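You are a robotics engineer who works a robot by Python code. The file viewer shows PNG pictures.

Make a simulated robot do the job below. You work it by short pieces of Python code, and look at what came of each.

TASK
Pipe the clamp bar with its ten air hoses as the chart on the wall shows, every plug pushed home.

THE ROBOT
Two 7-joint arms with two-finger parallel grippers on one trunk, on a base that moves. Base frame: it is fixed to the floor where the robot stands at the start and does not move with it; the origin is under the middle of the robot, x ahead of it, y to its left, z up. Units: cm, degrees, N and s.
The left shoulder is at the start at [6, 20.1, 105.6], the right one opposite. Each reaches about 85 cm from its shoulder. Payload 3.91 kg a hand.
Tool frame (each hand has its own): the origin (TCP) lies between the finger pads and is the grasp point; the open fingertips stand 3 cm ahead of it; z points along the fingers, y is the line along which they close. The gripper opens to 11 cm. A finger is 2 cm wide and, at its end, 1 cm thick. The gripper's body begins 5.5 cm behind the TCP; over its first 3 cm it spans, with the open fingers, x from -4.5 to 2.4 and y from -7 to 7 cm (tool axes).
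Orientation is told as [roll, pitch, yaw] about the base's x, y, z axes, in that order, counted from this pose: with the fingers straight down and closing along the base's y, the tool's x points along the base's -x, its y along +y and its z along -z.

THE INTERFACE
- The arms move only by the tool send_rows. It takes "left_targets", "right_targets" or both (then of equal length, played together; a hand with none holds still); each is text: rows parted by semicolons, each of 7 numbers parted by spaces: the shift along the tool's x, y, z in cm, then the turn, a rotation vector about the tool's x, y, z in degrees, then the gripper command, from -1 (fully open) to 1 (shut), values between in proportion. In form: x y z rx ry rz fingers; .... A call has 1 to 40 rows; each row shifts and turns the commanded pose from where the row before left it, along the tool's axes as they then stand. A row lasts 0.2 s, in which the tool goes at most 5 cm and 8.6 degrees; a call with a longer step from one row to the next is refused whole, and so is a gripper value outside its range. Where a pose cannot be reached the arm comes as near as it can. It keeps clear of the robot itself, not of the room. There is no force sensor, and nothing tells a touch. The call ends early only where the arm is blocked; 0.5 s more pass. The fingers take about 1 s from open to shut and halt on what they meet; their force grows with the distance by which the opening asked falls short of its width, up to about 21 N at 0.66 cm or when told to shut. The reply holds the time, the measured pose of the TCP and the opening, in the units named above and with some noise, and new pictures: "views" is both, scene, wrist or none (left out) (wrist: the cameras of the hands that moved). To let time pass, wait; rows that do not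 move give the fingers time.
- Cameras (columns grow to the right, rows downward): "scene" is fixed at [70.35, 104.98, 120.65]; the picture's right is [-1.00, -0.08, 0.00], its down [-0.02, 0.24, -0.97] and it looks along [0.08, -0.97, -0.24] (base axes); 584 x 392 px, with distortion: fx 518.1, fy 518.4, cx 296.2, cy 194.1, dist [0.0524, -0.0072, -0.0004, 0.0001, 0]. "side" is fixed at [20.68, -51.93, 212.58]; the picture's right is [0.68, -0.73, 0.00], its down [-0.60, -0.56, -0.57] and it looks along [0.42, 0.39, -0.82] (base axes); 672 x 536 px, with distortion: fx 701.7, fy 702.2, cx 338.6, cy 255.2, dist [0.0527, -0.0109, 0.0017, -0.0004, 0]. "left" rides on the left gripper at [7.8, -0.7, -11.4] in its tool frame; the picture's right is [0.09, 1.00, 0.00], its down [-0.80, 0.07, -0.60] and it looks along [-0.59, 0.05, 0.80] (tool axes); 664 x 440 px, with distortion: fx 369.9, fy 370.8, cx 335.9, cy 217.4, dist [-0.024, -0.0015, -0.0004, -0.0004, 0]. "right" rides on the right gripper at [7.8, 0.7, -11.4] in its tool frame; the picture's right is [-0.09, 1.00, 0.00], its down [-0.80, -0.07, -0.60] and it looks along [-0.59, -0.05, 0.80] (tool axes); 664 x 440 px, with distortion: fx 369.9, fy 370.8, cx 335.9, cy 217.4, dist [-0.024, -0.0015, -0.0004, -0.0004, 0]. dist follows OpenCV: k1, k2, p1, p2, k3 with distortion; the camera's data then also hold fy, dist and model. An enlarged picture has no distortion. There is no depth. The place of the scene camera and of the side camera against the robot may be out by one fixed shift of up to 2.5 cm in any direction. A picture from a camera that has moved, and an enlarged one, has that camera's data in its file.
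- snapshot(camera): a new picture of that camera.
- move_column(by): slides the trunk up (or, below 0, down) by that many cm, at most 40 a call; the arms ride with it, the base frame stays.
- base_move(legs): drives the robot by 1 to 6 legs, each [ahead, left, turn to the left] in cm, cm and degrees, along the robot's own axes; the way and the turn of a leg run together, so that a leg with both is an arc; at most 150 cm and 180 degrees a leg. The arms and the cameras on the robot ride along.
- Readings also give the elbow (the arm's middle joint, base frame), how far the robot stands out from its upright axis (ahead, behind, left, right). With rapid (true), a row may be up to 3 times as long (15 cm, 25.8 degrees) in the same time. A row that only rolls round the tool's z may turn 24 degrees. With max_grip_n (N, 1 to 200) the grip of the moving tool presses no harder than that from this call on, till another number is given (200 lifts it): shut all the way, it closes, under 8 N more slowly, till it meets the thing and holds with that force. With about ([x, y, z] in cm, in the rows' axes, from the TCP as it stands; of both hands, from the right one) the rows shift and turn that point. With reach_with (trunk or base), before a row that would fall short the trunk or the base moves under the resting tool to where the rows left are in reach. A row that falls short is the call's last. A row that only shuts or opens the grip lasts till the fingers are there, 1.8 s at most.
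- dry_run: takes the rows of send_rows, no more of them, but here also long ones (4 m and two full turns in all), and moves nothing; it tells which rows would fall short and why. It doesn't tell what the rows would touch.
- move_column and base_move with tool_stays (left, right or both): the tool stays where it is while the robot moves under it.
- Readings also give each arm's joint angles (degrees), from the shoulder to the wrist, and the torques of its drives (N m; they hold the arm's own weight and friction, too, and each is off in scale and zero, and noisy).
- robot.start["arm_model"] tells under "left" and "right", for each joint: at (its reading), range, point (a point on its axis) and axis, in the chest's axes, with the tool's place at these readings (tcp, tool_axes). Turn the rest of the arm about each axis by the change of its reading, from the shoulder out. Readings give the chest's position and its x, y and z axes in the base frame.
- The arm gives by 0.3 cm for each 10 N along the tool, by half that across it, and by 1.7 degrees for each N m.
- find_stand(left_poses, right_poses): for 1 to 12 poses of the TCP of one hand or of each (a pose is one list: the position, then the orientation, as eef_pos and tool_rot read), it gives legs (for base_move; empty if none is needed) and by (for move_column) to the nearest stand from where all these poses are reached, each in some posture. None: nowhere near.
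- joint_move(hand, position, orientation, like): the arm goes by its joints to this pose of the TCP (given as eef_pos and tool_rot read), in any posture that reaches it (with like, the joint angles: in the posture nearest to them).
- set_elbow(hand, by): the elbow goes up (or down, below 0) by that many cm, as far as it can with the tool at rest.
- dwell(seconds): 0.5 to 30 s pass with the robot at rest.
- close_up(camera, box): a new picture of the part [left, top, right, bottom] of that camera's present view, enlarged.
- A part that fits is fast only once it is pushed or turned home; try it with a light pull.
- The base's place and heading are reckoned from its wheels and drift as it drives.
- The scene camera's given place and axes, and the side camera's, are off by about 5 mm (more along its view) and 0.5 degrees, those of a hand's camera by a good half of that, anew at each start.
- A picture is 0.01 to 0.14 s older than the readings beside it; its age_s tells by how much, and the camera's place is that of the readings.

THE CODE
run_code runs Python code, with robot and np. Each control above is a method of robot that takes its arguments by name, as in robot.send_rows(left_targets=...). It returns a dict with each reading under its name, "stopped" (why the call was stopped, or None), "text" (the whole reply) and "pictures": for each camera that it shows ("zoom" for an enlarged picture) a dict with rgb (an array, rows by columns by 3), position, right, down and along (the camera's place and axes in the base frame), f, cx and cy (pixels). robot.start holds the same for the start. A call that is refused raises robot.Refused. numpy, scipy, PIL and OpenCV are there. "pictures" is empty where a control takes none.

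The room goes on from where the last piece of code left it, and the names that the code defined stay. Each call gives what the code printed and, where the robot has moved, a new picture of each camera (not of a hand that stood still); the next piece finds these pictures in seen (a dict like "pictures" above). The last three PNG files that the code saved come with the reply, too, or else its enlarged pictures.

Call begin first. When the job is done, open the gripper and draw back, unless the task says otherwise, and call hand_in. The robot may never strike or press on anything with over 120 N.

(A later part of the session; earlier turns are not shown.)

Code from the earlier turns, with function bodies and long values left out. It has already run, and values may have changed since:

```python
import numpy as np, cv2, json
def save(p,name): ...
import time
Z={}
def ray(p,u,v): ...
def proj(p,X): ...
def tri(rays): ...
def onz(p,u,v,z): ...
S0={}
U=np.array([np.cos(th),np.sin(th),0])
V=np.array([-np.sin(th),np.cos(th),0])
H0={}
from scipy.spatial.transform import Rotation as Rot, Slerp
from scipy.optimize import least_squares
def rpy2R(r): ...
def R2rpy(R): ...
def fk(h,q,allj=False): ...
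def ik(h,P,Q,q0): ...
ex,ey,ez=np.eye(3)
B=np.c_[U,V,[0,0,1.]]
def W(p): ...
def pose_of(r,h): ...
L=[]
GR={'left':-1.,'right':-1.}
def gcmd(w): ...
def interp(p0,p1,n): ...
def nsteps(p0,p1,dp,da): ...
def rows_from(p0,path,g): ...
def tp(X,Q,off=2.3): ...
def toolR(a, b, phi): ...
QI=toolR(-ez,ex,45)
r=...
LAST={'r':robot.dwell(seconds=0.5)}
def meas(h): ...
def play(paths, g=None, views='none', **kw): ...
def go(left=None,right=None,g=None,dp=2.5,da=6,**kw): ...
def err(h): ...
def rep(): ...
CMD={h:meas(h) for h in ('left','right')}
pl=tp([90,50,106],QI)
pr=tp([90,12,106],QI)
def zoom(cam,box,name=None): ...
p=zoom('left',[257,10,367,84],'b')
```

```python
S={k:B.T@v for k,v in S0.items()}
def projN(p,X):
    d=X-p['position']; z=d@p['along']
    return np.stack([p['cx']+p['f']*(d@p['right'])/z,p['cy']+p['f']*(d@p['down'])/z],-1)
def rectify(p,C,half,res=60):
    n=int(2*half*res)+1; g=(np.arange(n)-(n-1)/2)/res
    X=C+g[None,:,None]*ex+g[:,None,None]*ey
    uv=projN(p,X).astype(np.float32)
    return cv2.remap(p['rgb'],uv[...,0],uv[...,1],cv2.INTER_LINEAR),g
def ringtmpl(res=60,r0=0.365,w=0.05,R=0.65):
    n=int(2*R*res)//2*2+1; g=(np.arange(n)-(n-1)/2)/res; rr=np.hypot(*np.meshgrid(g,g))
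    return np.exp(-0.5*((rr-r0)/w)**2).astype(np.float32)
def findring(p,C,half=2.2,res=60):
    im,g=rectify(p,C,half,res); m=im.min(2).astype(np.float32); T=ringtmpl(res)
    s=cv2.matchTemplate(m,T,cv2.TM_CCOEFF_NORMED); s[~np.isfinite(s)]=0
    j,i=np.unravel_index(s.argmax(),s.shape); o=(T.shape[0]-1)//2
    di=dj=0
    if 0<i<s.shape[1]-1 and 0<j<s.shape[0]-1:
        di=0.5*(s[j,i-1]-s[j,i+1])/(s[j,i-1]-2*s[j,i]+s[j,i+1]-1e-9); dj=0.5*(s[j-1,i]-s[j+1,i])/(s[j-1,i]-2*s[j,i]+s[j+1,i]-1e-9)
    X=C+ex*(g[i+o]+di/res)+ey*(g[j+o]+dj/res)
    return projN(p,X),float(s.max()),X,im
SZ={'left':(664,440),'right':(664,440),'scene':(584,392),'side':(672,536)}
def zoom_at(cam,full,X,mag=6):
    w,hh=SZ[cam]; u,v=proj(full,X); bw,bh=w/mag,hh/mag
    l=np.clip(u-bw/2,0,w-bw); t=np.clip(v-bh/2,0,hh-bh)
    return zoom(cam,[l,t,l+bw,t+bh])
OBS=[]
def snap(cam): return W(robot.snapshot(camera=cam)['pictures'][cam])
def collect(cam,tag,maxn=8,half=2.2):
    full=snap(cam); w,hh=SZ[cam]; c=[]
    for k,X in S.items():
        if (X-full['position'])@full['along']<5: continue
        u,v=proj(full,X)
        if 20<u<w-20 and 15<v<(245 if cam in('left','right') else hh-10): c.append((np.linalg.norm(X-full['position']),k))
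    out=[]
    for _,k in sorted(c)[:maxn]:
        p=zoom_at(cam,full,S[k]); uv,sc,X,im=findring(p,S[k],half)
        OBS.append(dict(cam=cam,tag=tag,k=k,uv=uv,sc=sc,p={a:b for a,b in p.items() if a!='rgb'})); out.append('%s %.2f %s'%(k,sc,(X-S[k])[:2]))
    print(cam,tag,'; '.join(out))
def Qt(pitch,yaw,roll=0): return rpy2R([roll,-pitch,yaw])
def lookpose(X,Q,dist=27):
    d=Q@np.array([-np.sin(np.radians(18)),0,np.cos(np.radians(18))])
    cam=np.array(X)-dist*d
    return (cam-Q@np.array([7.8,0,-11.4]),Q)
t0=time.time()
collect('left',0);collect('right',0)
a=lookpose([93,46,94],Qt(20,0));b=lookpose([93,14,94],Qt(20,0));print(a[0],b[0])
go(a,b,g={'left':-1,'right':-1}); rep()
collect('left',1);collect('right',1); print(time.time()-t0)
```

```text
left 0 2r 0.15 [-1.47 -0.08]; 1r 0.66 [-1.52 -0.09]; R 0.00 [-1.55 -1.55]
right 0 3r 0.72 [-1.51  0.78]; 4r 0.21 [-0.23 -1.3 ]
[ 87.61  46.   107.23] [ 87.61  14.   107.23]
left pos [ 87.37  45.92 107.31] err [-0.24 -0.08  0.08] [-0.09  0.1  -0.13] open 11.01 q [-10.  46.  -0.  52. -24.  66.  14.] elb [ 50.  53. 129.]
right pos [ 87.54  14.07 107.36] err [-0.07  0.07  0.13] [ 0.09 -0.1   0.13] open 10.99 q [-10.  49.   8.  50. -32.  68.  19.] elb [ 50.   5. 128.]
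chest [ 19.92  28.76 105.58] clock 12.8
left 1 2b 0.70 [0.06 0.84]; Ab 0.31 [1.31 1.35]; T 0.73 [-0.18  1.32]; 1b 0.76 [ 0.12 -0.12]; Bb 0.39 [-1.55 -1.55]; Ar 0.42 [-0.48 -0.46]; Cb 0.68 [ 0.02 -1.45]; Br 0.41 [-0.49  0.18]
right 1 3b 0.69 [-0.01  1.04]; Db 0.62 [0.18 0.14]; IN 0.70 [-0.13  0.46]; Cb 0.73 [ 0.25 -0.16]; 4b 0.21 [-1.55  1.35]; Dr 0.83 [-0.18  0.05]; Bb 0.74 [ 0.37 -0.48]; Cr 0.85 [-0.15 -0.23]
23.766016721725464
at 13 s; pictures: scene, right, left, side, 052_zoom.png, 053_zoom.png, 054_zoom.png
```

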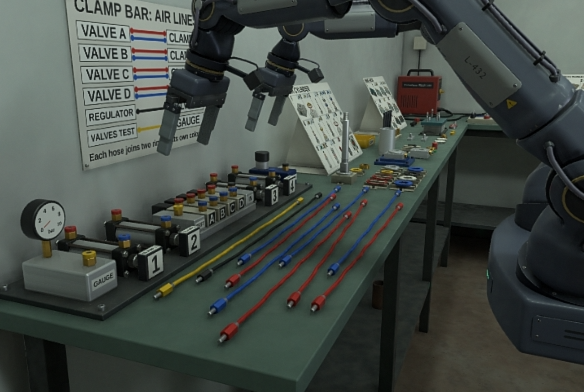

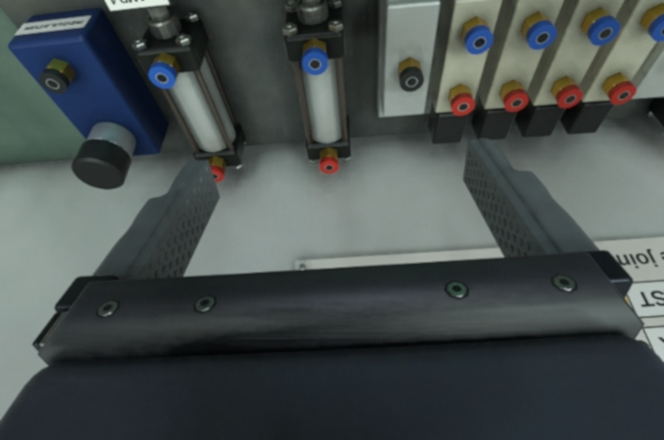

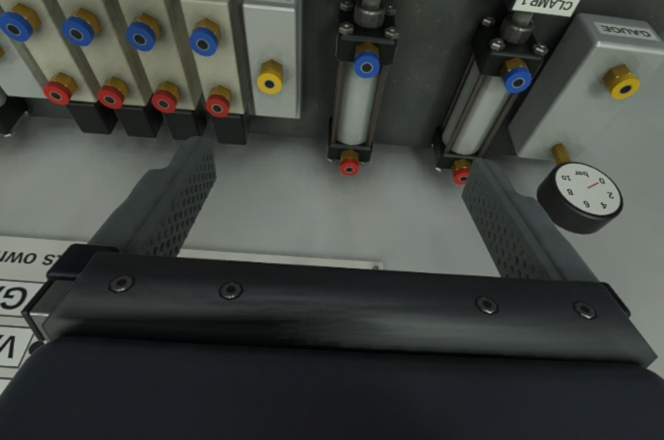

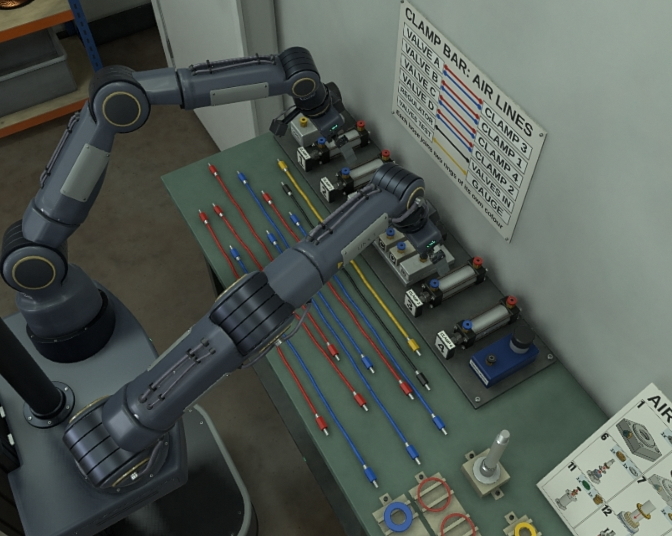

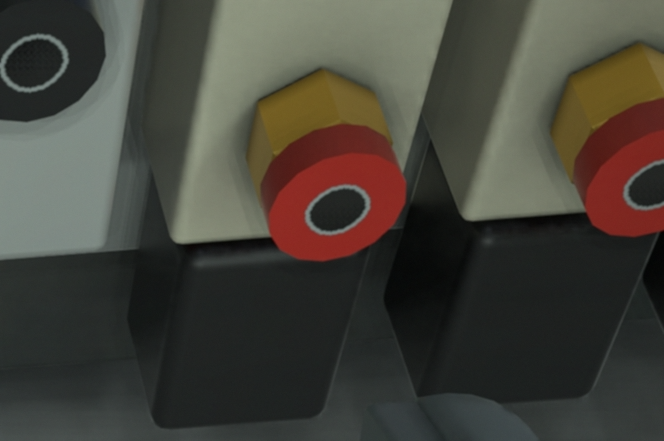

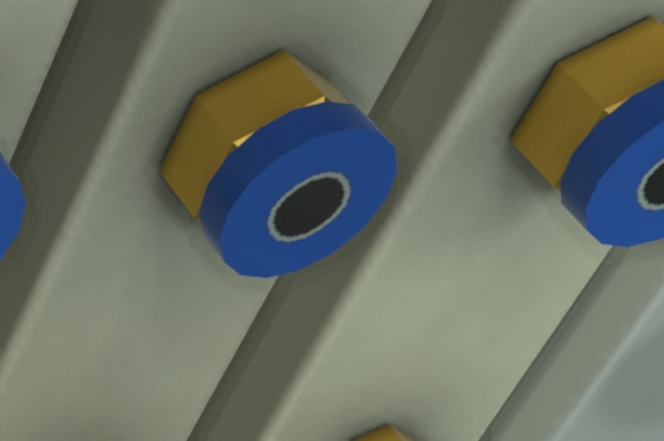

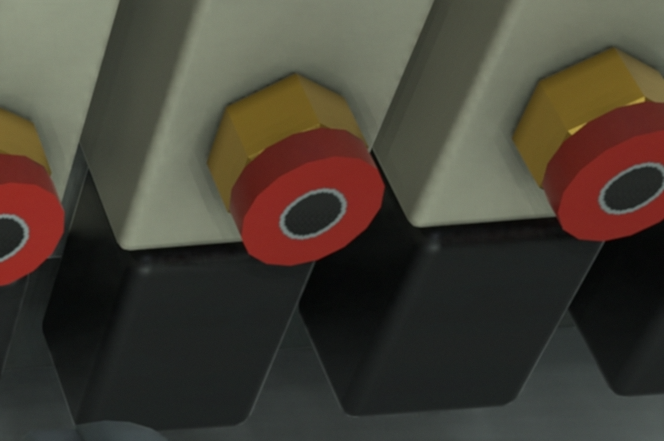

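```python
for k in ['3r','Cb','1r']:
    rs=[ray(o['p'],*o['uv']) for o in OBS if o['k']==k and o['sc']>0.6]
    if len(rs)>1: print(k,tri(rs),S[k])
X,e=tri([ray(o['p'],*o['uv']) for o in OBS if o['k']=='Cb' and o['sc']>0.6]); dS=X-S['Cb']; print(dS)
for k in S: S[k]=S[k]+dS; S[k][2]=X[2]
OBS=[]
collect('left',1,12,1.8);collect('right',1,12,1.8)
save(np.zeros((8,8,3),np.uint8),'a.png')
```

```text
Cb (array([89.38, 26.58, 95.05]), [0.09, 0.09]) [89.81 27.27 94.18]
[-0.43 -0.69  0.87]
left 1 2b 0.28 [0.88 0.77]; Ab 0.57 [-0.1 -1. ]; T 0.31 [-0.2  -0.17]; 1b 0.62 [-0.15 -0.03]; Bb 0.56 [-0.07 -0.51]; Ar 0.69 [-0.7  -1.05]; Br 0.69 [-0.7  -0.55]; G 0.47 [-0.07 -1.04]; 2r 0.13 [-0.8   0.28]; Cr 0.65 [-0.71  0.  ]; 1r 0.28 [-0.13 -0.01]
right 1 3b 0.23 [ 1.15 -1.15]; Db 0.48 [0.07 0.51]; IN 0.55 [-0.33  0.98]; Cb 0.58 [0.11 0.03]; Dr 0.73 [-0.48  0.4 ]; 4b 0.29 [-1.15 -0.63]; Bb 0.59 [ 0.19 -0.51]; Cr 0.76 [-0.46 -0.03]; Br 0.75 [-0.41 -0.56]; 3r 0.14 [-0.68  0.57]; Ar 0.70 [-0.36 -1.03]; 4r 0.31 [ 0.56 -0.2 ]
at 13 s; pictures: a.png
```

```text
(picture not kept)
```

```python
pl_,pr_=snap('left'),snap('right')
ds=[]
for k,a,b in [('Dr',(57,93),(462,105)),('Cr',(110,97),(515,101)),('Br',(163,101),(568,97)),('Ar',(217,105),(622,92))]:
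    X,e=tri([ray(pl_,*a),ray(pr_,*b)]); print(k,X,e,X-B.T@S0[k]); ds.append(X-B.T@S0[k]); zz=X[2]
dS=np.mean(ds,0)
S={k:B.T@v+dS for k,v in S0.items()}
for k in S: S[k][2]=zz
OBS=[]
collect('left',1,12,1.8);collect('right',1,12,1.8)
save(np.zeros((8,8,3),np.uint8),'a.png')
```

```text
Dr [96.63 23.94 91.94] [0.11, 0.11] [ 1.47  0.79 -2.28]
Cr [96.63 28.12 91.96] [0.12, 0.12] [ 1.44  0.83 -2.25]
Br [96.63 32.3  91.96] [0.14, 0.14] [ 1.45  0.75 -2.21]
Ar [96.6  36.56 91.93] [0.13, 0.13] [ 1.43  0.83 -2.24]
left 1 2b 0.74 [0.06 0.29]; Ab 0.69 [0.05 0.05]; T 0.78 [0.06 0.11]; Bb 0.72 [ 0.08 -0.03]; 1b 0.74 [0.08 0.32]; Ar 0.77 [ 0.17 -0.  ]; Cb 0.74 [ 0.04 -0.05]; Br 0.77 [ 0.17 -0.08]; G 0.79 [0.1  0.41]; 2r 0.76 [0.26 0.18]; Cr 0.77 [ 0.16 -0.1 ]; Dr 0.75 [ 0.18 -0.22]
right 1 3b 0.77 [0.1  0.04]; Db 0.72 [0.21 0.26]; IN 0.72 [0.18 0.16]; Cb 0.73 [0.26 0.35]; 4b 0.75 [-0.   -0.12]; Dr 0.76 [0.39 0.16]; Bb 0.78 [0.34 0.39]; Cr 0.76 [0.42 0.3 ]; R 0.77 [-0.1  -0.24]; 3r 0.76 [ 0.41 -0.16]; Br 0.77 [0.47 0.34]; 4r 0.62 [ 0.25 -0.3 ]
at 13 s; pictures: a.png
```

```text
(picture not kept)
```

```python
def mirror(P,Q,v0=30.):
    M=np.diag([1,-1,1.]); return (np.array([P[0],2*v0-P[1],P[2]]),M@Q@M)
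cal=[([95,48,92],Qt(40,0),27),([95,42,92],Qt(20,-45),26),([94,48,92],Qt(-5,-20),26),([95,58,92],Qt(10,40),27),([95,50,92],Qt(15,0,-25),26)]
for i,(X,Q,d) in enumerate(cal):
    a=lookpose(X,Q,d); b=mirror(*a)
    tipz=min((a[0]+a[1]@np.array([x,y,3]))[2] for x in(-1,1) for y in(-6.5,6.5)); print(i,a[0],b[0],'lowest tip',round(tipz,1))
```

```text
0 [ 85.41  48.   102.59] [ 85.41  12.   102.59] lowest tip 99.6
1 [ 91.62  45.38 104.44] [ 91.62  14.62 104.44] lowest tip 101.3
2 [ 94.87  47.68 105.3 ] [ 94.87  12.32 105.3 ] lowest tip 102.2
3 [ 92.69  56.06 105.97] [ 92.69   3.94 105.97] lowest tip 102.8
4 [ 91.65  55.63 103.61] [ 91.65   4.37 103.61] lowest tip 98.1
at 13 s; pictures: none, as the robot has not moved
```

```python
for i,(X,Q,d) in enumerate(cal):
    a=lookpose(X,Q,d+(1.5 if i==4 else 0)); b=mirror(*a)
    r=go(a,b)
    if r['stopped']: break
    LAST['r']=robot.dwell(seconds=0.5); rep()
    collect('left',2+i,9,1.8);collect('right',2+i,9,1.8)
save(np.zeros((8,8,3),np.uint8),'a.png')
```

```text
left pos [ 85.17  47.86 102.76] err [-0.23 -0.14  0.17] [-0.15 -0.    0.07] open 11.01 q [-13.  35. -10.  86. -36.  24.  28.] elb [ 45.  54. 133.]
right pos [ 85.64  11.91 102.79] err [ 0.24 -0.09  0.2 ] [ 0.  -0.  -0.3] open 10.99 q [-10.  37.  -1.  83. -48.  29.  39.] elb [ 46.   3. 132.]
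chest [ 19.88  28.77 105.55] clock 14.6
left 2 2b 0.66 [0.26 0.44]; Ab 0.73 [0.29 0.07]; T 0.80 [0.31 0.19]; 1b 0.74 [0.25 0.57]; Bb 0.72 [ 0.32 -0.06]; Ar 0.75 [0.48 0.02]; G 0.79 [0.23 0.73]; Br 0.75 [ 0.49 -0.1 ]; 2r 0.76 [0.62 0.34]
right 2 3b 0.70 [0.33 0.06]; Db 0.73 [0.41 0.43]; 4b 0.75 [ 0.23 -0.24]; IN 0.74 [0.42 0.28]; Cb 0.71 [0.45 0.59]; Dr 0.72 [0.7  0.37]; R 0.77 [ 0.14 -0.44]; Cr 0.72 [0.71 0.57]; 3r 0.76 [ 0.84 -0.1 ]
left pos [ 91.51  45.21 104.3 ] err [-0.11 -0.17 -0.14] [-0.14 -0.   -0.03] open 11.01 q [  0.  61.  18.  27. -23.  80. -38.] elb [ 55.  54. 121.]
right pos [ 91.45  14.53 104.56] err [-0.17 -0.09  0.12] [ 0.07 -0.07 -0.2 ] open 10.99 q [ -2.  64.  26.  25. -31.  81. -35.] elb [ 56.   4. 120.]
chest [ 19.97  28.77 105.55] clock 18.1
left 3 T 0.77 [ 0.16 -0.15]; Ab 0.71 [ 0.14 -0.25]; 2r 0.73 [ 0.38 -0.04]; Ar 0.70 [ 0.29 -0.29]; Bb 0.72 [ 0.17 -0.35]; Br 0.73 [ 0.28 -0.38]; Cb 0.45 [ 0.1  -0.38]; Cr 0.78 [ 0.27 -0.42]; Db 0.32 [-0.17  0.26]
right 3 IN 0.71 [-0.04  0.63]; Db 0.72 [-0.01  0.77]; 4r 0.73 [-0.01  0.11]; 3r 0.73 [0.17 0.29]; Dr 0.73 [0.17 0.68]; Cb 0.69 [0.03 0.92]; Cr 0.73 [0.19 0.86]; Bb 0.46 [0.07 1.01]; Br 0.76 [0.25 0.95]
left pos [ 92.33  45.76 104.59] err [-2.54 -1.92 -0.71] [-10.99 -17.1  -19.68] open 11.01 q [ -5.  73.  15.   2. -25.  95. -38.] elb [ 58.  49. 116.]
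right pos [ 92.15  14.13 104.58] err [-2.72  1.81 -0.72] [ 11.26 -17.87  20.44] open 10.99 q [ -7.  73.  23.   4. -33.  93. -36.] elb [ 58.   9. 117.]
chest [ 20.06  28.86 105.59] clock 19.7
left 4 2b 0.69 [0.08 0.11]; T 0.76 [ 0.09 -0.09]; Ab 0.71 [ 0.08 -0.18]; 2r 0.73 [0.31 0.01]; 1r 0.72 [0.43 0.17]; Ar 0.76 [ 0.21 -0.22]; Bb 0.70 [ 0.1  -0.27]; Br 0.74 [ 0.21 -0.31]; Cb 0.67 [ 0.07 -0.3 ]
right 4 3b 0.75 [-0.17  0.2 ]; IN 0.72 [-0.1   0.35]; Db 0.73 [-0.08  0.48]; 3r 0.73 [0.11 0.03]; 4r 0.73 [-0.04 -0.15]; Dr 0.75 [0.09 0.39]; Cb 0.64 [-0.07  0.59]; Cr 0.74 [0.11 0.55]; Bb 0.66 [0.02 0.66]
left pos [ 92.91  54.41 103.46] err [ 0.22 -1.66 -2.51] [-10.83 -17.27 -19.65] open 11.01 q [  7.  54.  12.  39. -20.  63.  21.] elb [ 53.  58. 123.]
right pos [ 93.07   5.59 103.36] err [ 0.38  1.65 -2.61] [ 11.35 -17.87  20.86] open 10.99 q [  6.  55.  18.  40. -26.  63.  24.] elb [ 53.  -1. 123.]
chest [ 20.04  28.85 105.62] clock 22.8
left 5 1b 0.71 [-0.14  0.33]; G 0.78 [-0.13  0.43]; 2r 0.77 [0.03 0.22]; 1r 0.75 [0.14 0.32]
right 5 4b 0.71 [-0.13 -0.19]; R 0.72 [-0.22 -0.38]; 4r 0.74 [ 0.17 -0.38]; 3r 0.72 [ 0.32 -0.12]
left pos [ 91.6   54.79 101.68] err [ 0.74 -1.44 -3.06] [-10.87 -17.52 -19.41] open 11.01 q [ 21.  65.  36.  24.  -7.  80. -38.] elb [ 55.  64. 115.]
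right pos [ 91.62   5.15 101.7 ] err [ 0.76  1.39 -3.04] [ 11.25 -17.6   20.59] open 10.99 q [ 20.  67.  44.  26. -15.  79. -36.] elb [ 54.  -6. 114.]
chest [ 20.04  28.85 105.61] clock 25.6
left 6 1b 0.60 [0.16 0.14]; 2b 0.71 [0.15 0.01]; 1r 0.75 [0.51 0.11]; T 0.81 [ 0.17 -0.2 ]; 2r 0.77 [ 0.4  -0.09]; Ab 0.73 [ 0.15 -0.32]; Ar 0.83 [ 0.29 -0.35]; Bb 0.75 [ 0.18 -0.44]; Br 0.84 [ 0.3  -0.47]
right 6 4b 0.71 [0.14 0.35]; 3b 0.65 [0.28 0.91]; 4r 0.67 [0.62 0.18]; IN 0.29 [-1.15  1.15]; 3r 0.69 [0.86 0.72]; Db 0.33 [ 0.85 -1.11]; Dr 0.31 [-1.15  0.62]; Cb 0.19 [-1.15  0.48]; Cr 0.25 [-1.15  0.43]
at 26 s; pictures: scene, right, left, side, a.png
```

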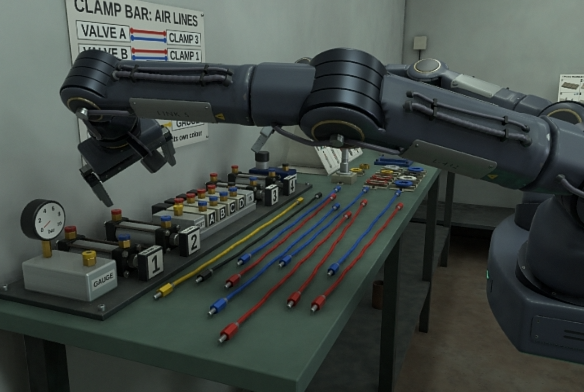

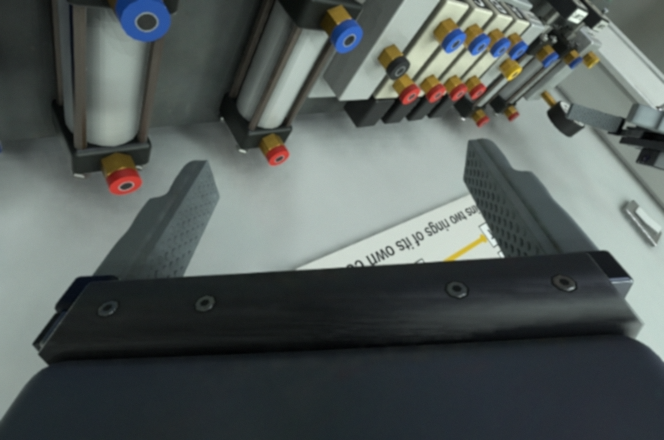

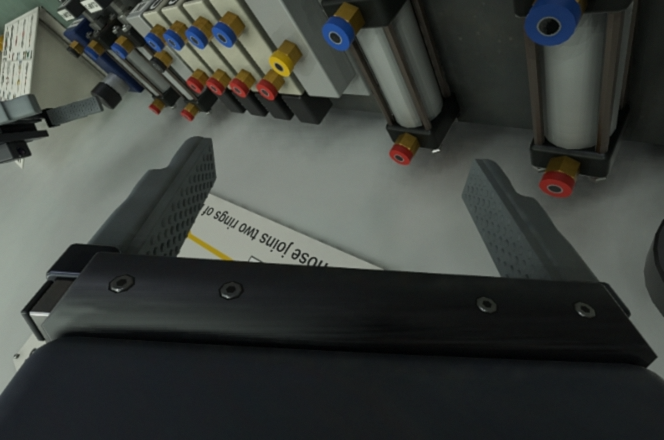

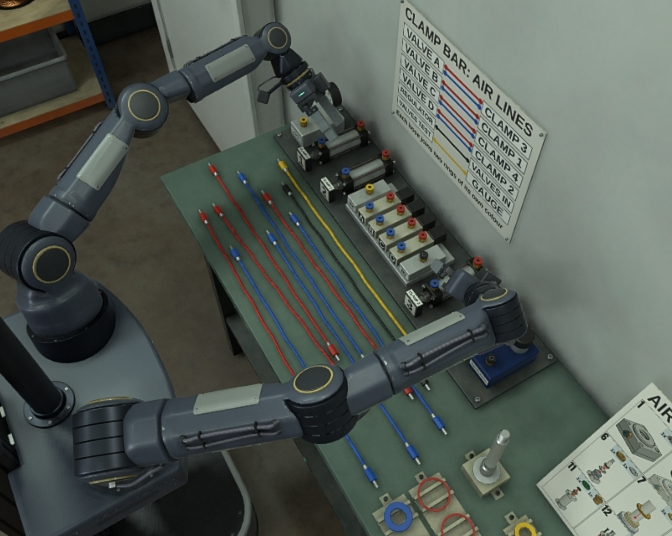

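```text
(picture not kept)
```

```python
class Halt(Exception): pass
def play(paths,g=None,views='none',tol=(0.6,2.5),dry=True,**kw):
    g=g or {}; paths=dict(paths)
    n=max(len(p) for p in paths.values()); rows={}
    for h,p in list(paths.items()):
        p=list(p)+[p[-1]]*(n-len(p)); rows[h]=rows_from(CMD[h],p,g.get(h,GR[h])); paths[h]=p
    for i in range(0,n,40):
        args={h+'_targets':';'.join(v[i:i+40]) for h,v in rows.items()}
        if dry:
            d=robot.dry_run(**args)
            if 'every row is in reach' not in d['text'] or 'short' in d['text']: raise Halt('dry run: '+d['text'])
        r=robot.send_rows(views=views,**args,**kw); LAST['r']=r
        j=min(i+40,n)-1; bad=bool(r['stopped'])
        for h,p in paths.items():
            CMD[h]=p[j]; gg=g.get(h,GR[h]); GR[h]=gg[j] if hasattr(gg,'__len__') else gg
            e=err(h)
            if np.linalg.norm(e[0])>tol[0] or np.linalg.norm(e[1])>tol[1]: bad=True; print('off',h,e)
        if bad:
            print(r['text'])
            for h in paths: CMD[h]=meas(h)
            raise Halt('stopped: %s'%r['stopped'])
    return r
def sync(hs=('left','right')):
    for h in hs: CMD[h]=meas(h)
sync()
go((CMD['left'][0]+[-4,0,5],CMD['left'][1]),(CMD['right'][0]+[-4,0,5],CMD['right'][1]))
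print(LAST['r']['text'])
a=lookpose([88,46,92],Qt(10,0),30); go(a,mirror(*a)); rep()
collect('left',7,9,1.8);collect('right',7,9,1.8)
save(np.zeros((8,8,3),np.uint8),'a.png')
```

```text
clock: 27.4
left_eef_pos: [99.64, 26.97, 106.67]
left_tool_rot: [-34.1, -33.8, -32.6]
left_opening: 11.01
left_joint angles: [26.1, 53.2, 37.0, 41.0, -4.3, 75.6, -35.0]
left_joint torques: [-6.04, -18.31, 4.74, -4.48, 0.79, -0.15, 0.09]
left_elbow: [67.44, 49.46, 120.38]
right_eef_pos: [85.34, -20.44, 106.6]
right_tool_rot: [34.3, -34.0, 0.1]
right_opening: 10.99
right_joint angles: [25.8, 55.4, 45.3, 42.4, -12.2, 74.3, -31.5]
right_joint torques: [-6.89, -19.2, 4.76, -3.58, 0.88, -0.39, 0.09]
right_elbow: [45.6, -23.6, 119.69]
left joints allow a turn about the tool's z of: [150.0, -220.0]
right joints allow a turn about the tool's z of: [220.0, -150.0]
trunk travel left (down, up): [-50.0, 9.0]
robot x, y, heading: [27.11, 21.92, -17.1]
stands out: [73.3, 28.7, 46.1, 45.9]
chest position: [27.2, 21.77, 105.44]
chest axes: [[0.9551, -0.2963, -0.0029], [0.2963, 0.9551, 0.0], [0.0028, -0.0008, 1.0]]
left pos [ 83.59  46.03 108.68] err [0.02 0.03 0.06] [ 0.3   0.3  -0.25] open 11.01 q [ -6.  46.  11.  50. -30.  81.  16.] elb [ 50.  54. 129.]
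right pos [ 83.77  14.11 108.6 ] err [ 0.19  0.11 -0.02] [-0.  -0.8 -0.1] open 10.99 q [ -7.  48.  18.  49. -36.  82.  21.] elb [ 50.   3. 128.]
chest [ 19.75  28.7  105.44] clock 30.4
left 7 2b 0.74 [-0.05  0.37]; Ab 0.70 [-0.04  0.14]; T 0.80 [-0.04  0.2 ]; Bb 0.74 [-0.01  0.07]; 1b 0.74 [-0.04  0.41]; Ar 0.79 [0.07 0.1 ]; Cb 0.75 [-0.05  0.06]; Br 0.23 [1.13 0.03]; Db 0.72 [-0.04 -0.  ]
right 7 3b 0.74 [ 0.14 -0.03]; Db 0.72 [0.25 0.23]; IN 0.73 [0.22 0.11]; Cb 0.75 [0.3  0.34]; 4b 0.75 [ 0.03 -0.23]; Dr 0.76 [0.45 0.13]; Bb 0.76 [0.38 0.39]; Cr 0.28 [-0.62  0.44]; R 0.77 [-0.07 -0.38]
at 30 s; pictures: scene, right, left, side, a.png
```

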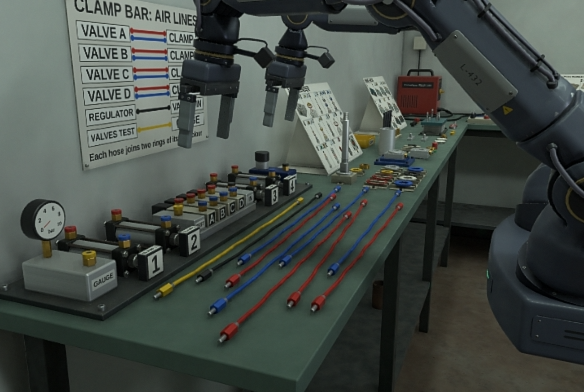

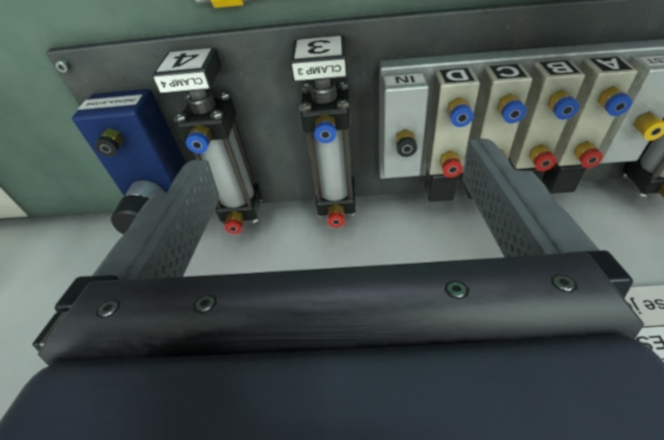

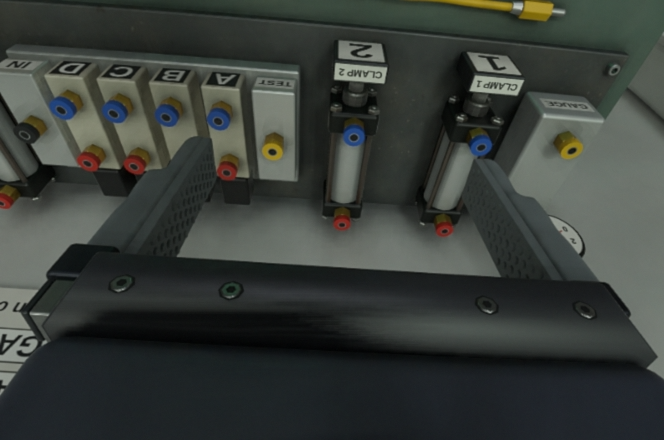

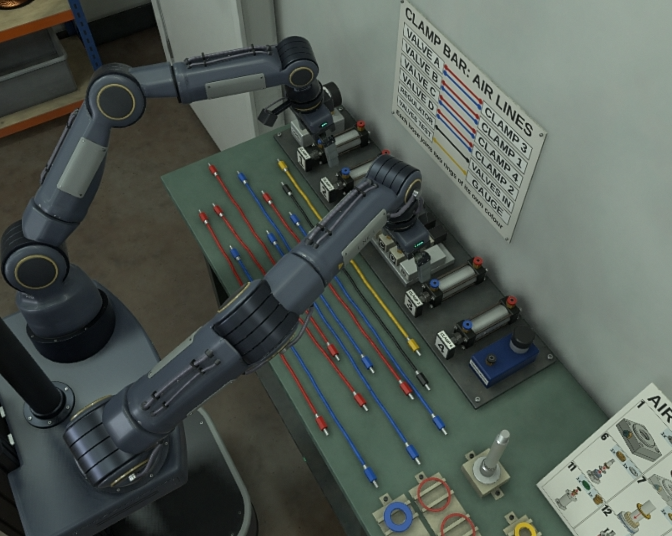

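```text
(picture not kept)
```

```python
def corr(p,c):
    Rm=np.c_[p['right'],p['down'],p['along']]
    u_,_,vt=np.linalg.svd(Rm); Rm=u_@vt
    R2=Rm@Rot.from_rotvec(np.radians(c[3:6])).as_matrix()
    q=dict(p); q['position']=p['position']+Rm@c[:3]; q['right'],q['down'],q['along']=R2.T
    return q
good=[o for o in OBS if o['sc']>0.6 and o['cam'] in('left','right')]
keys=list(S); views=sorted({(o['cam'],o['tag']) for o in good})
def unpack(x):
    return {'left':x[:6],'right':x[6:12]},{k:np.r_[x[13+2*i:15+2*i],x[12]] for i,k in enumerate(keys)},{v:x[53+6*i:59+6*i] for i,v in enumerate(views)}
def res(x,parts=False):
    C,SS,VV=unpack(x); r=[]
    for o in good:
        p=corr(o['p'],C[o['cam']]+VV[(o['cam'],o['tag'])])
        r.append((projN(p,SS[o['k']])-o['uv'])/1.5)
    r=np.concatenate(r)
    pr=np.r_[x[:12]/np.tile([.3,.3,.3,.3,.3,.3],2),np.concatenate([v/np.array([.05,.05,.05,.1,.1,.1]) for v in VV.values()])]
    return (r,pr) if parts else np.r_[r,pr]
x0=np.r_[np.zeros(12),92,np.concatenate([S[k][:2] for k in keys]),np.zeros(6*len(views))]
sol=least_squares(res,x0,loss='soft_l1',f_scale=2)
CC,SS,VV=unpack(sol.x); r_,p_=res(sol.x,True)
print('rms px',1.5*r_.std(),'max',1.5*abs(r_).max());print(CC)
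for v in views: print(v,VV[v])
for k in keys: print(k,SS[k])
cov=np.linalg.inv(sol.jac.T@sol.jac); print(np.sqrt(np.diag(cov))[:15].round(3))
```

```text
rms px 0.2775102628493613 max 1.2221272322825598
{'left': array([-0.27, -0.02, -0.12,  0.08, -0.04,  0.19]), 'right': array([-0.01, -0.08, -0.12,  0.28, -0.05, -0.29])}
('left', 1) [ 0.04  0.01 -0.04 -0.01  0.11  0.01]
('left', 2) [-0.04  0.03 -0.   -0.01 -0.08  0.01]
('left', 3) [ 0.01 -0.03 -0.02  0.06  0.01  0.02]
('left', 4) [ 0.02 -0.02  0.    0.04  0.03  0.01]
('left', 5) [-0.01  0.02 -0.01 -0.03 -0.04 -0.  ]
('left', 6) [-0.04 -0.02  0.01  0.03 -0.04 -0.05]
('left', 7) [ 0.01  0.02  0.04 -0.06  0.02  0.02]
('right', 1) [-0.02  0.02 -0.06 -0.01  0.03 -0.04]
('right', 2) [ 0.    0.07 -0.02 -0.04 -0.03  0.06]
('right', 3) [-0.05 -0.03 -0.08  0.08 -0.08 -0.04]
('right', 4) [ 0.04  0.02  0.07 -0.06  0.01  0.05]
('right', 5) [ 0.03  0.01  0.04 -0.05  0.05  0.02]
('right', 6) [-0.03 -0.09 -0.04  0.09 -0.01 -0.02]
('right', 7) [ 0.02 -0.03  0.09  0.02  0.03 -0.05]
G [91.26 66.76 92.26]
1b [91.64 58.73 92.26]
1r [102.49  58.72  92.26]
2b [91.59 47.7  92.26]
2r [102.43  47.67  92.26]
T [93.66 40.79 92.26]
Ab [90.94 36.49 92.26]
Bb [90.92 32.29 92.26]
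Cb [90.9  28.1  92.26]
Db [90.89 23.9  92.26]
Ar [96.35 36.47 92.26]
Br [96.33 32.27 92.26]
Cr [96.31 28.08 92.26]
Dr [96.29 23.88 92.26]
IN [93.56 19.59 92.26]
3b [91.44 12.7  92.26]
3r [102.25  12.66  92.26]
4b [91.38  1.7  92.26]
4r [102.2    1.65  92.26]
R [90.95 -6.31 92.26]
[0.08 0.08 0.09 0.09 0.12 0.08 0.08 0.08 0.09 0.09 0.13 0.08 0.07 0.08 0.1 ]
at 30 s; pictures: none, as the robot has not moved
```

```python
S=dict(SS)
def snap(cam):
    p=W(robot.snapshot(camera=cam)['pictures'][cam]); return corr(p,CC[cam]) if cam in CC else p
def zoom(cam,box,name=None):
    r=robot.close_up(camera=cam,box=[int(round(b)) for b in box]); p=W(r['pictures']['zoom'])
    if cam in CC: p=corr(p,CC[cam])
    if name: Z[name]=p; save(p,name+'.png')
    return p
dS=np.mean([S[k]-B.T@S0[k] for k in S],0); print(dS)
HP={k:{'left':B.T@a+dS,'right':B.T@b+dS} for k,(a,b) in H0.items()}
for k in HP: print(k,HP[k])
SG={'left':1,'right':-1}
QP={h:toolR(SG[h]*ey,-ez,45) for h in SG}
a=tp([67,59,100],QP['left']); b=tp([67,-1,100],QP['right'])
go(a,b,g={'left':gcmd(5),'right':gcmd(5)}); rep()
```

```text
[ 1.13  0.78 -1.92]
yel {'left': array([82.31, 61.49, 85.61]), 'right': array([82.45,  5.74, 85.86])}
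blk {'left': array([79.71, 54.42, 85.83]), 'right': array([79.85, -1.3 , 85.85])}
b1 {'left': array([77.18, 45.78, 85.74]), 'right': array([ 77.51, -10.03,  85.79])}
r1 {'left': array([74.7 , 54.5 , 85.68]), 'right': array([76.  , -1.29, 85.87])}
b2 {'left': array([72.48, 62.97, 85.51]), 'right': array([72.5 ,  7.06, 85.83])}
b3 {'left': array([70.34, 43.52, 85.76]), 'right': array([ 70.19, -12.08,  85.89])}
r2 {'left': array([67.59, 68.64, 85.55]), 'right': array([68.08, 12.77, 85.72])}
r3 {'left': array([63.41, 56.84, 85.56]), 'right': array([67.26,  1.22, 85.77])}
b4 {'left': array([61.57, 44.  , 85.65]), 'right': array([ 61.48, -11.64,  85.65])}
r4 {'left': array([59.76, 56.6 , 85.54]), 'right': array([58.66,  0.8 , 85.72])}
left pos [ 67.19  57.47 101.82] err [0.19 0.1  0.19] [ 0.1   0.49 -0.3 ] open 5.0 q [ -6.  33.   9.  97. -66.  87. -47.] elb [ 44.  57. 133.]
right pos [ 66.99   0.76 101.46] err [-0.01  0.14 -0.17] [ 0.1  -0.28 -0.12] open 5.01 q [ -2.  35.  17.  97. -69.  90. -44.] elb [ 45.  -1. 132.]
chest [ 19.98  28.7  105.5 ] clock 34.5
at 34 s; pictures: scene, right, left, side
```

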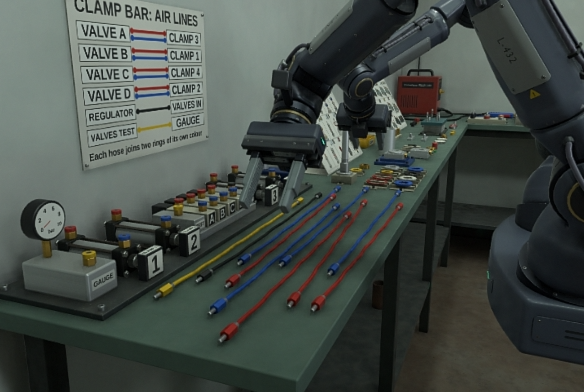

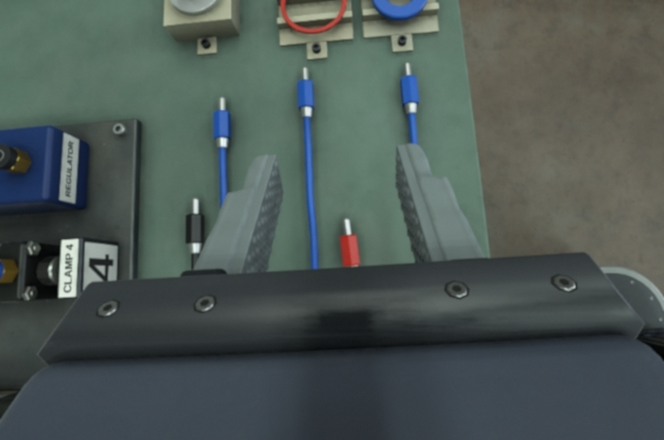

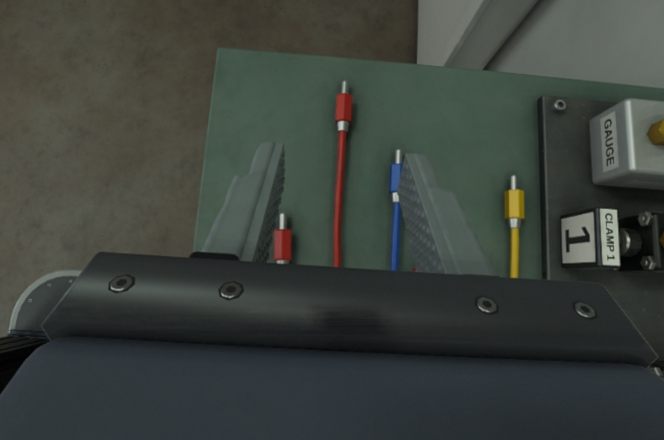

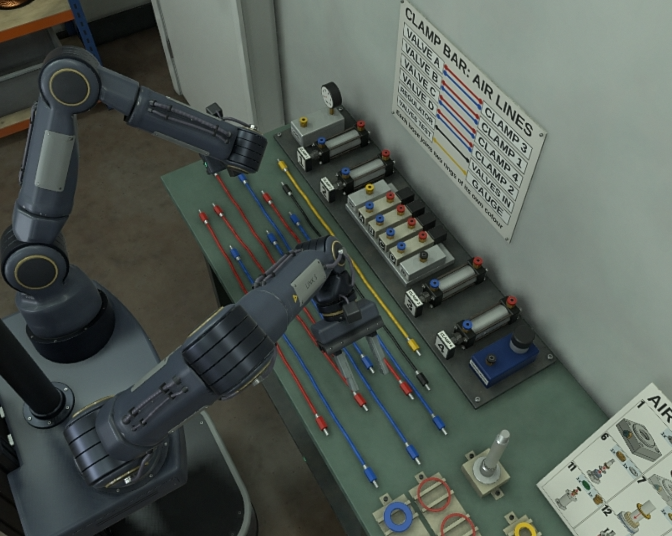

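```python
FO=[]
for cam in ('scene','side'):
    full=snap(cam)
    for k in S:
        X0=B.T@S0[k]
        p=zoom_at(cam,full,X0)
        # ring is searched about the fixed camera's own estimate
        o,d=ray(p,*projN(p,X0))
        uv,sc,X,im=findring(p,X0,2.2)
        FO.append(dict(cam=cam,k=k,uv=uv,sc=sc,p={a:b for a,b in p.items() if a!='rgb'})); print(cam,k,round(sc,2),(X-X0)[:2],end=' | ')
a=tp(HP['r4']['left']+[0,1.5,5.5],QP['left']); b=tp(HP['r4']['right']+[0,-1.5,5.5],QP['right'])
go(a,b); rep()
for h in SG:
    f=snap(h); zoom_at(h,f,HP['r4'][h],4); Z[h]=p=zoom_at(h,f,HP['r4'][h],3.5); save(p,h+'.png')
```

```text
scene G 0.49 [ 1.55 -0.73] | scene 1b 0.38 [-0.56  1.26] | scene 1r 0.23 [-0.36 -0.53] | scene 2b 0.31 [ 0.23 -1.33] | scene 2r 0.25 [ 1.55 -0.82] | scene T 0.33 [-0.2  -1.01] | scene Ab 0.32 [-1.45  1.38] | scene Bb 0.35 [1.4  1.55] | scene Cb 0.4 [ 1.55 -1.33] | scene Db 0.48 [ 1.55 -1.37] | scene Ar 0.3 [-1.55  1.4 ] | scene Br 0.29 [-1.55  1.52] | scene Cr 0.25 [-0.59 -0.18] | scene Dr 0.37 [-0.57 -0.38] | scene IN 0.36 [-0.56 -0.18] | scene 3b 0.3 [-0.48  0.6 ] | scene 3r 0.3 [-0.83  0.49] | scene 4b 0.28 [-0.78  0.53] | scene 4r 0.23 [1.48 1.55] | scene R 0.33 [-0.28  1.05] | side G 0.78 [-0.77 -0.89] | side 1b 0.74 [-0.79 -0.81] | side 1r 0.84 [-0.77 -0.88] | side 2b 0.83 [-0.81 -0.61] | side 2r 0.84 [-0.9  -0.77] | side T 0.85 [-0.87 -0.67] | side Ab 0.81 [-0.78 -0.6 ] | side Bb 0.8 [-0.76 -0.6 ] | side Cb 0.8 [-0.83 -0.54] | side Db 0.79 [-0.83 -0.53] | side Ar 0.83 [-0.83 -0.7 ] | side Br 0.82 [-0.84 -0.66] | side Cr 0.82 [-0.85 -0.58] | side Dr 0.82 [-0.82 -0.61] | side IN 0.8 [-0.9 -0.5] | side 3b 0.78 [-0.85 -0.48] | side 3r 0.82 [-0.9  -0.59] | side 4b 0.8 [-0.83 -0.39] | side 4r 0.81 [-0.93 -0.49] | side R 0.78 [-0.85 -0.38] | left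 pos [59.77 56.63 92.82] err [0.01 0.16 0.16] [ 0.    0.35 -0.15] open 5.0 q [ -4.  37.   9. 116. -71.  78. -27.] elb [ 46.  57. 131.]
right pos [58.98  1.12 92.65] err [ 0.33  0.19 -0.2 ] [ 0.1  -0.35 -0.15] open 5.01 q [ -1.  38.  14. 117. -73.  80. -24.] elb [ 46.  -1. 131.]
chest [ 19.97  28.7  105.53] clock 36.0
at 36 s; pictures: scene, right, left, side, left.png, right.png
```

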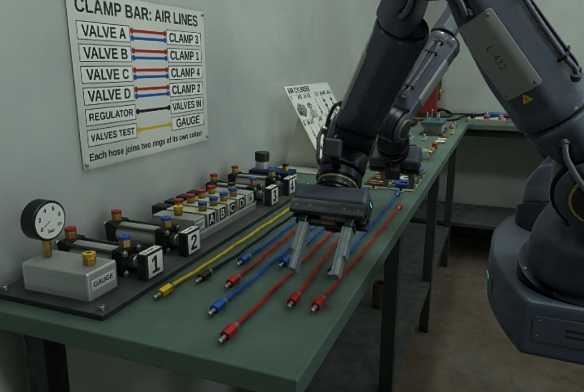

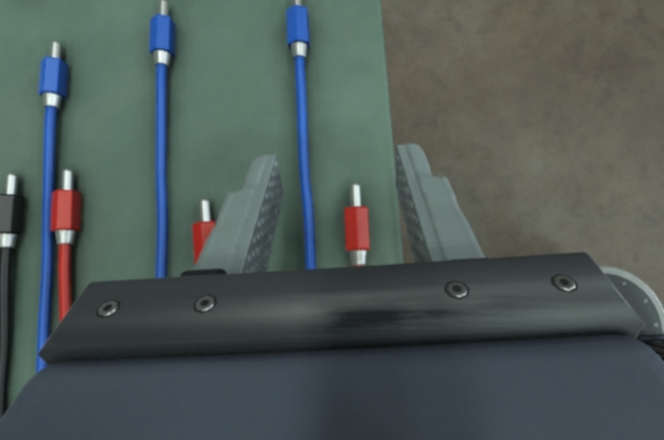

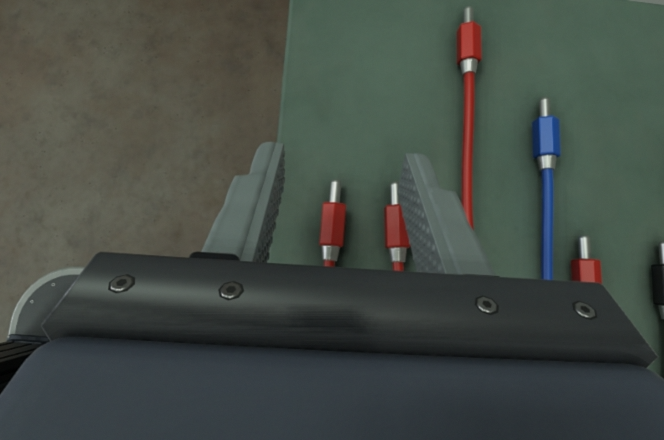

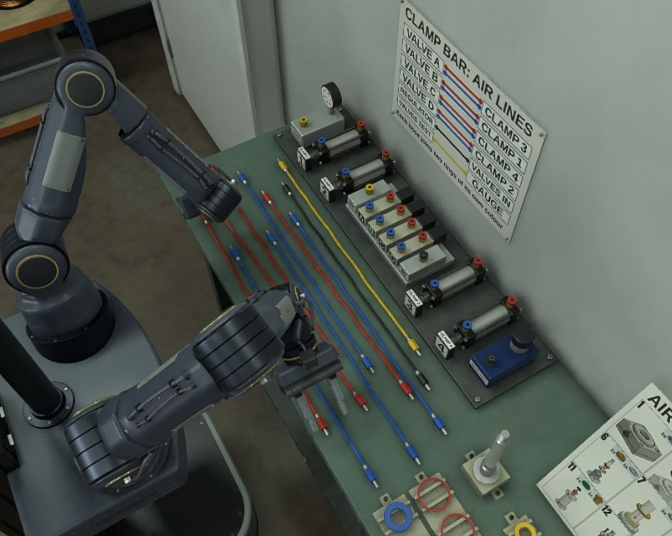

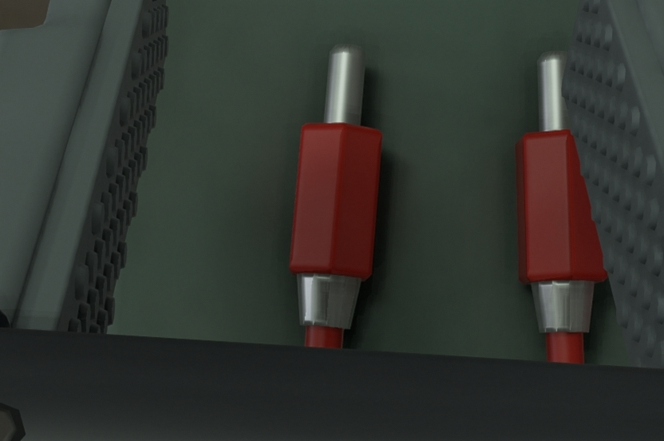

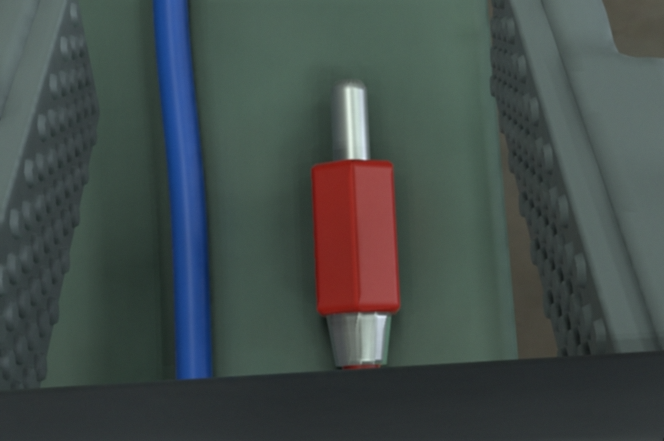

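```python
def cmask(im,col):
    im=im.astype(np.float32); R,G,Bl=im[...,0],im[...,1],im[...,2]
    if col=='r': return (R>1.6*G)&(R>1.6*Bl)&(R>25)
    if col=='b': return (Bl>1.35*G)&(Bl>1.8*R)&(Bl>25)
    if col=='y': return (R>1.9*Bl)&(G>1.6*Bl)&(R>G)&(R>35)
def findhex(p,C,col,half=2.6,res=50):
    im,g=rectify(p,C,half,res); m=cmask(im,col).astype(np.uint8)
    m=cv2.morphologyEx(m,cv2.MORPH_CLOSE,np.ones((3,3),np.uint8))
    k=cv2.getStructuringElement(cv2.MORPH_ELLIPSE,(int(0.85*res),)*2)
    core=cv2.morphologyEx(m,cv2.MORPH_OPEN,k)
    n,lab,st,cen=cv2.connectedComponentsWithStats(core)
    i=1+np.argmin(np.linalg.norm(cen[1:]-(len(g)-1)/2,axis=1))
    mm=(cv2.dilate((lab==i).astype(np.uint8),np.ones((9,9),np.uint8))&m)
    (cx,cy),(w,hh),ang=cv2.minAreaRect(cv2.findNonZero(mm))
    ys,xs=np.nonzero(mm); c=np.array([xs.mean(),ys.mean()]); ev,E=np.linalg.eigh(np.cov(xs,ys)); d=E[:,1]*np.sign(E[1,1])
    X=C+np.r_[(c-(len(g)-1)/2)/res,0]
    return X,np.degrees(np.arctan2(-d[0],d[1])),np.sqrt(12*ev)/res
PV={'left':[],'right':[]}
def hexobs(h,C,col,mag=3.2):
    f=snap(h); p=zoom_at(h,f,C,mag); X,ang,sz=findhex(p,C,col); return p,X,ang,sz
def doobs():
    for h in SG:
        p,X,ang,sz=hexobs(h,HP['r4'][h],'r'); d=X-p['position']; PV[h].append((p['position'],d/np.linalg.norm(d))); print(h,X,round(ang,1),sz)
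doobs()
for pit,yaw in [(0,-90),(15,-30),(15,-120)]:
    T={h:lookpose(HP['r4'][h],Qt(pit,yaw*SG[h]),24) for h in SG}
    print({h:T[h][0] for h in T})
    try: go(T['left'],T['right'])
    except Halt as e: print(e); continue
    LAST['r']=robot.dwell(seconds=0.5); doobs()
for h in SG: print(h,tri(PV[h]))
rep()
```

```text
left [59.82 56.96 85.54] -1.4 [1.35 2.48]
right [58.31  1.09 85.72] -1.4 [1.33 2.46]
{'left': array([59.76, 56.22, 96.96]), 'right': array([58.66,  1.19, 97.15])}
left [59.91 56.77 85.54] -1.5 [1.35 2.56]
right [58.44  1.31 85.72] -1.3 [1.33 2.52]
{'left': array([57.52, 57.89, 96.67]), 'right': array([56.41, -0.49, 96.86])}
left [59.88 57.   85.54] 3.0 [1.71 2.53]
right [58.42  1.21 85.72] -6.7 [1.67 2.52]
{'left': array([61.06, 58.84, 96.67]), 'right': array([59.95, -1.44, 96.86])}
left [59.8  56.64 85.54] -4.7 [1.47 2.65]
right [58.23  1.23 85.72] 2.1 [1.47 2.62]
left (array([59.84, 56.91, 85.77]), [0.04, 0.08, 0.17, 0.12])
right (array([58.34,  1.15, 85.94]), [0.04, 0.13, 0.04, 0.06])
left pos [61.12 58.91 96.82] err [0.06 0.07 0.15] [ 0.22 -0.02 -0.13] open 5.0 q [  34.   23.   24.   99.  -19.   67. -121.] elb [ 37.  66. 132.]
right pos [60.03 -1.25 96.53] err [ 0.09  0.18 -0.33] [ 0.11 -0.38 -0.4 ] open 5.01 q [  39.   23.   32.  102.  -22.   66. -118.] elb [ 36. -10. 132.]
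chest [ 19.76  28.75 105.41] clock 45.5
at 45 s; pictures: scene, right, left, side, 306_zoom.png, 311_zoom.png, 313_zoom.png
```

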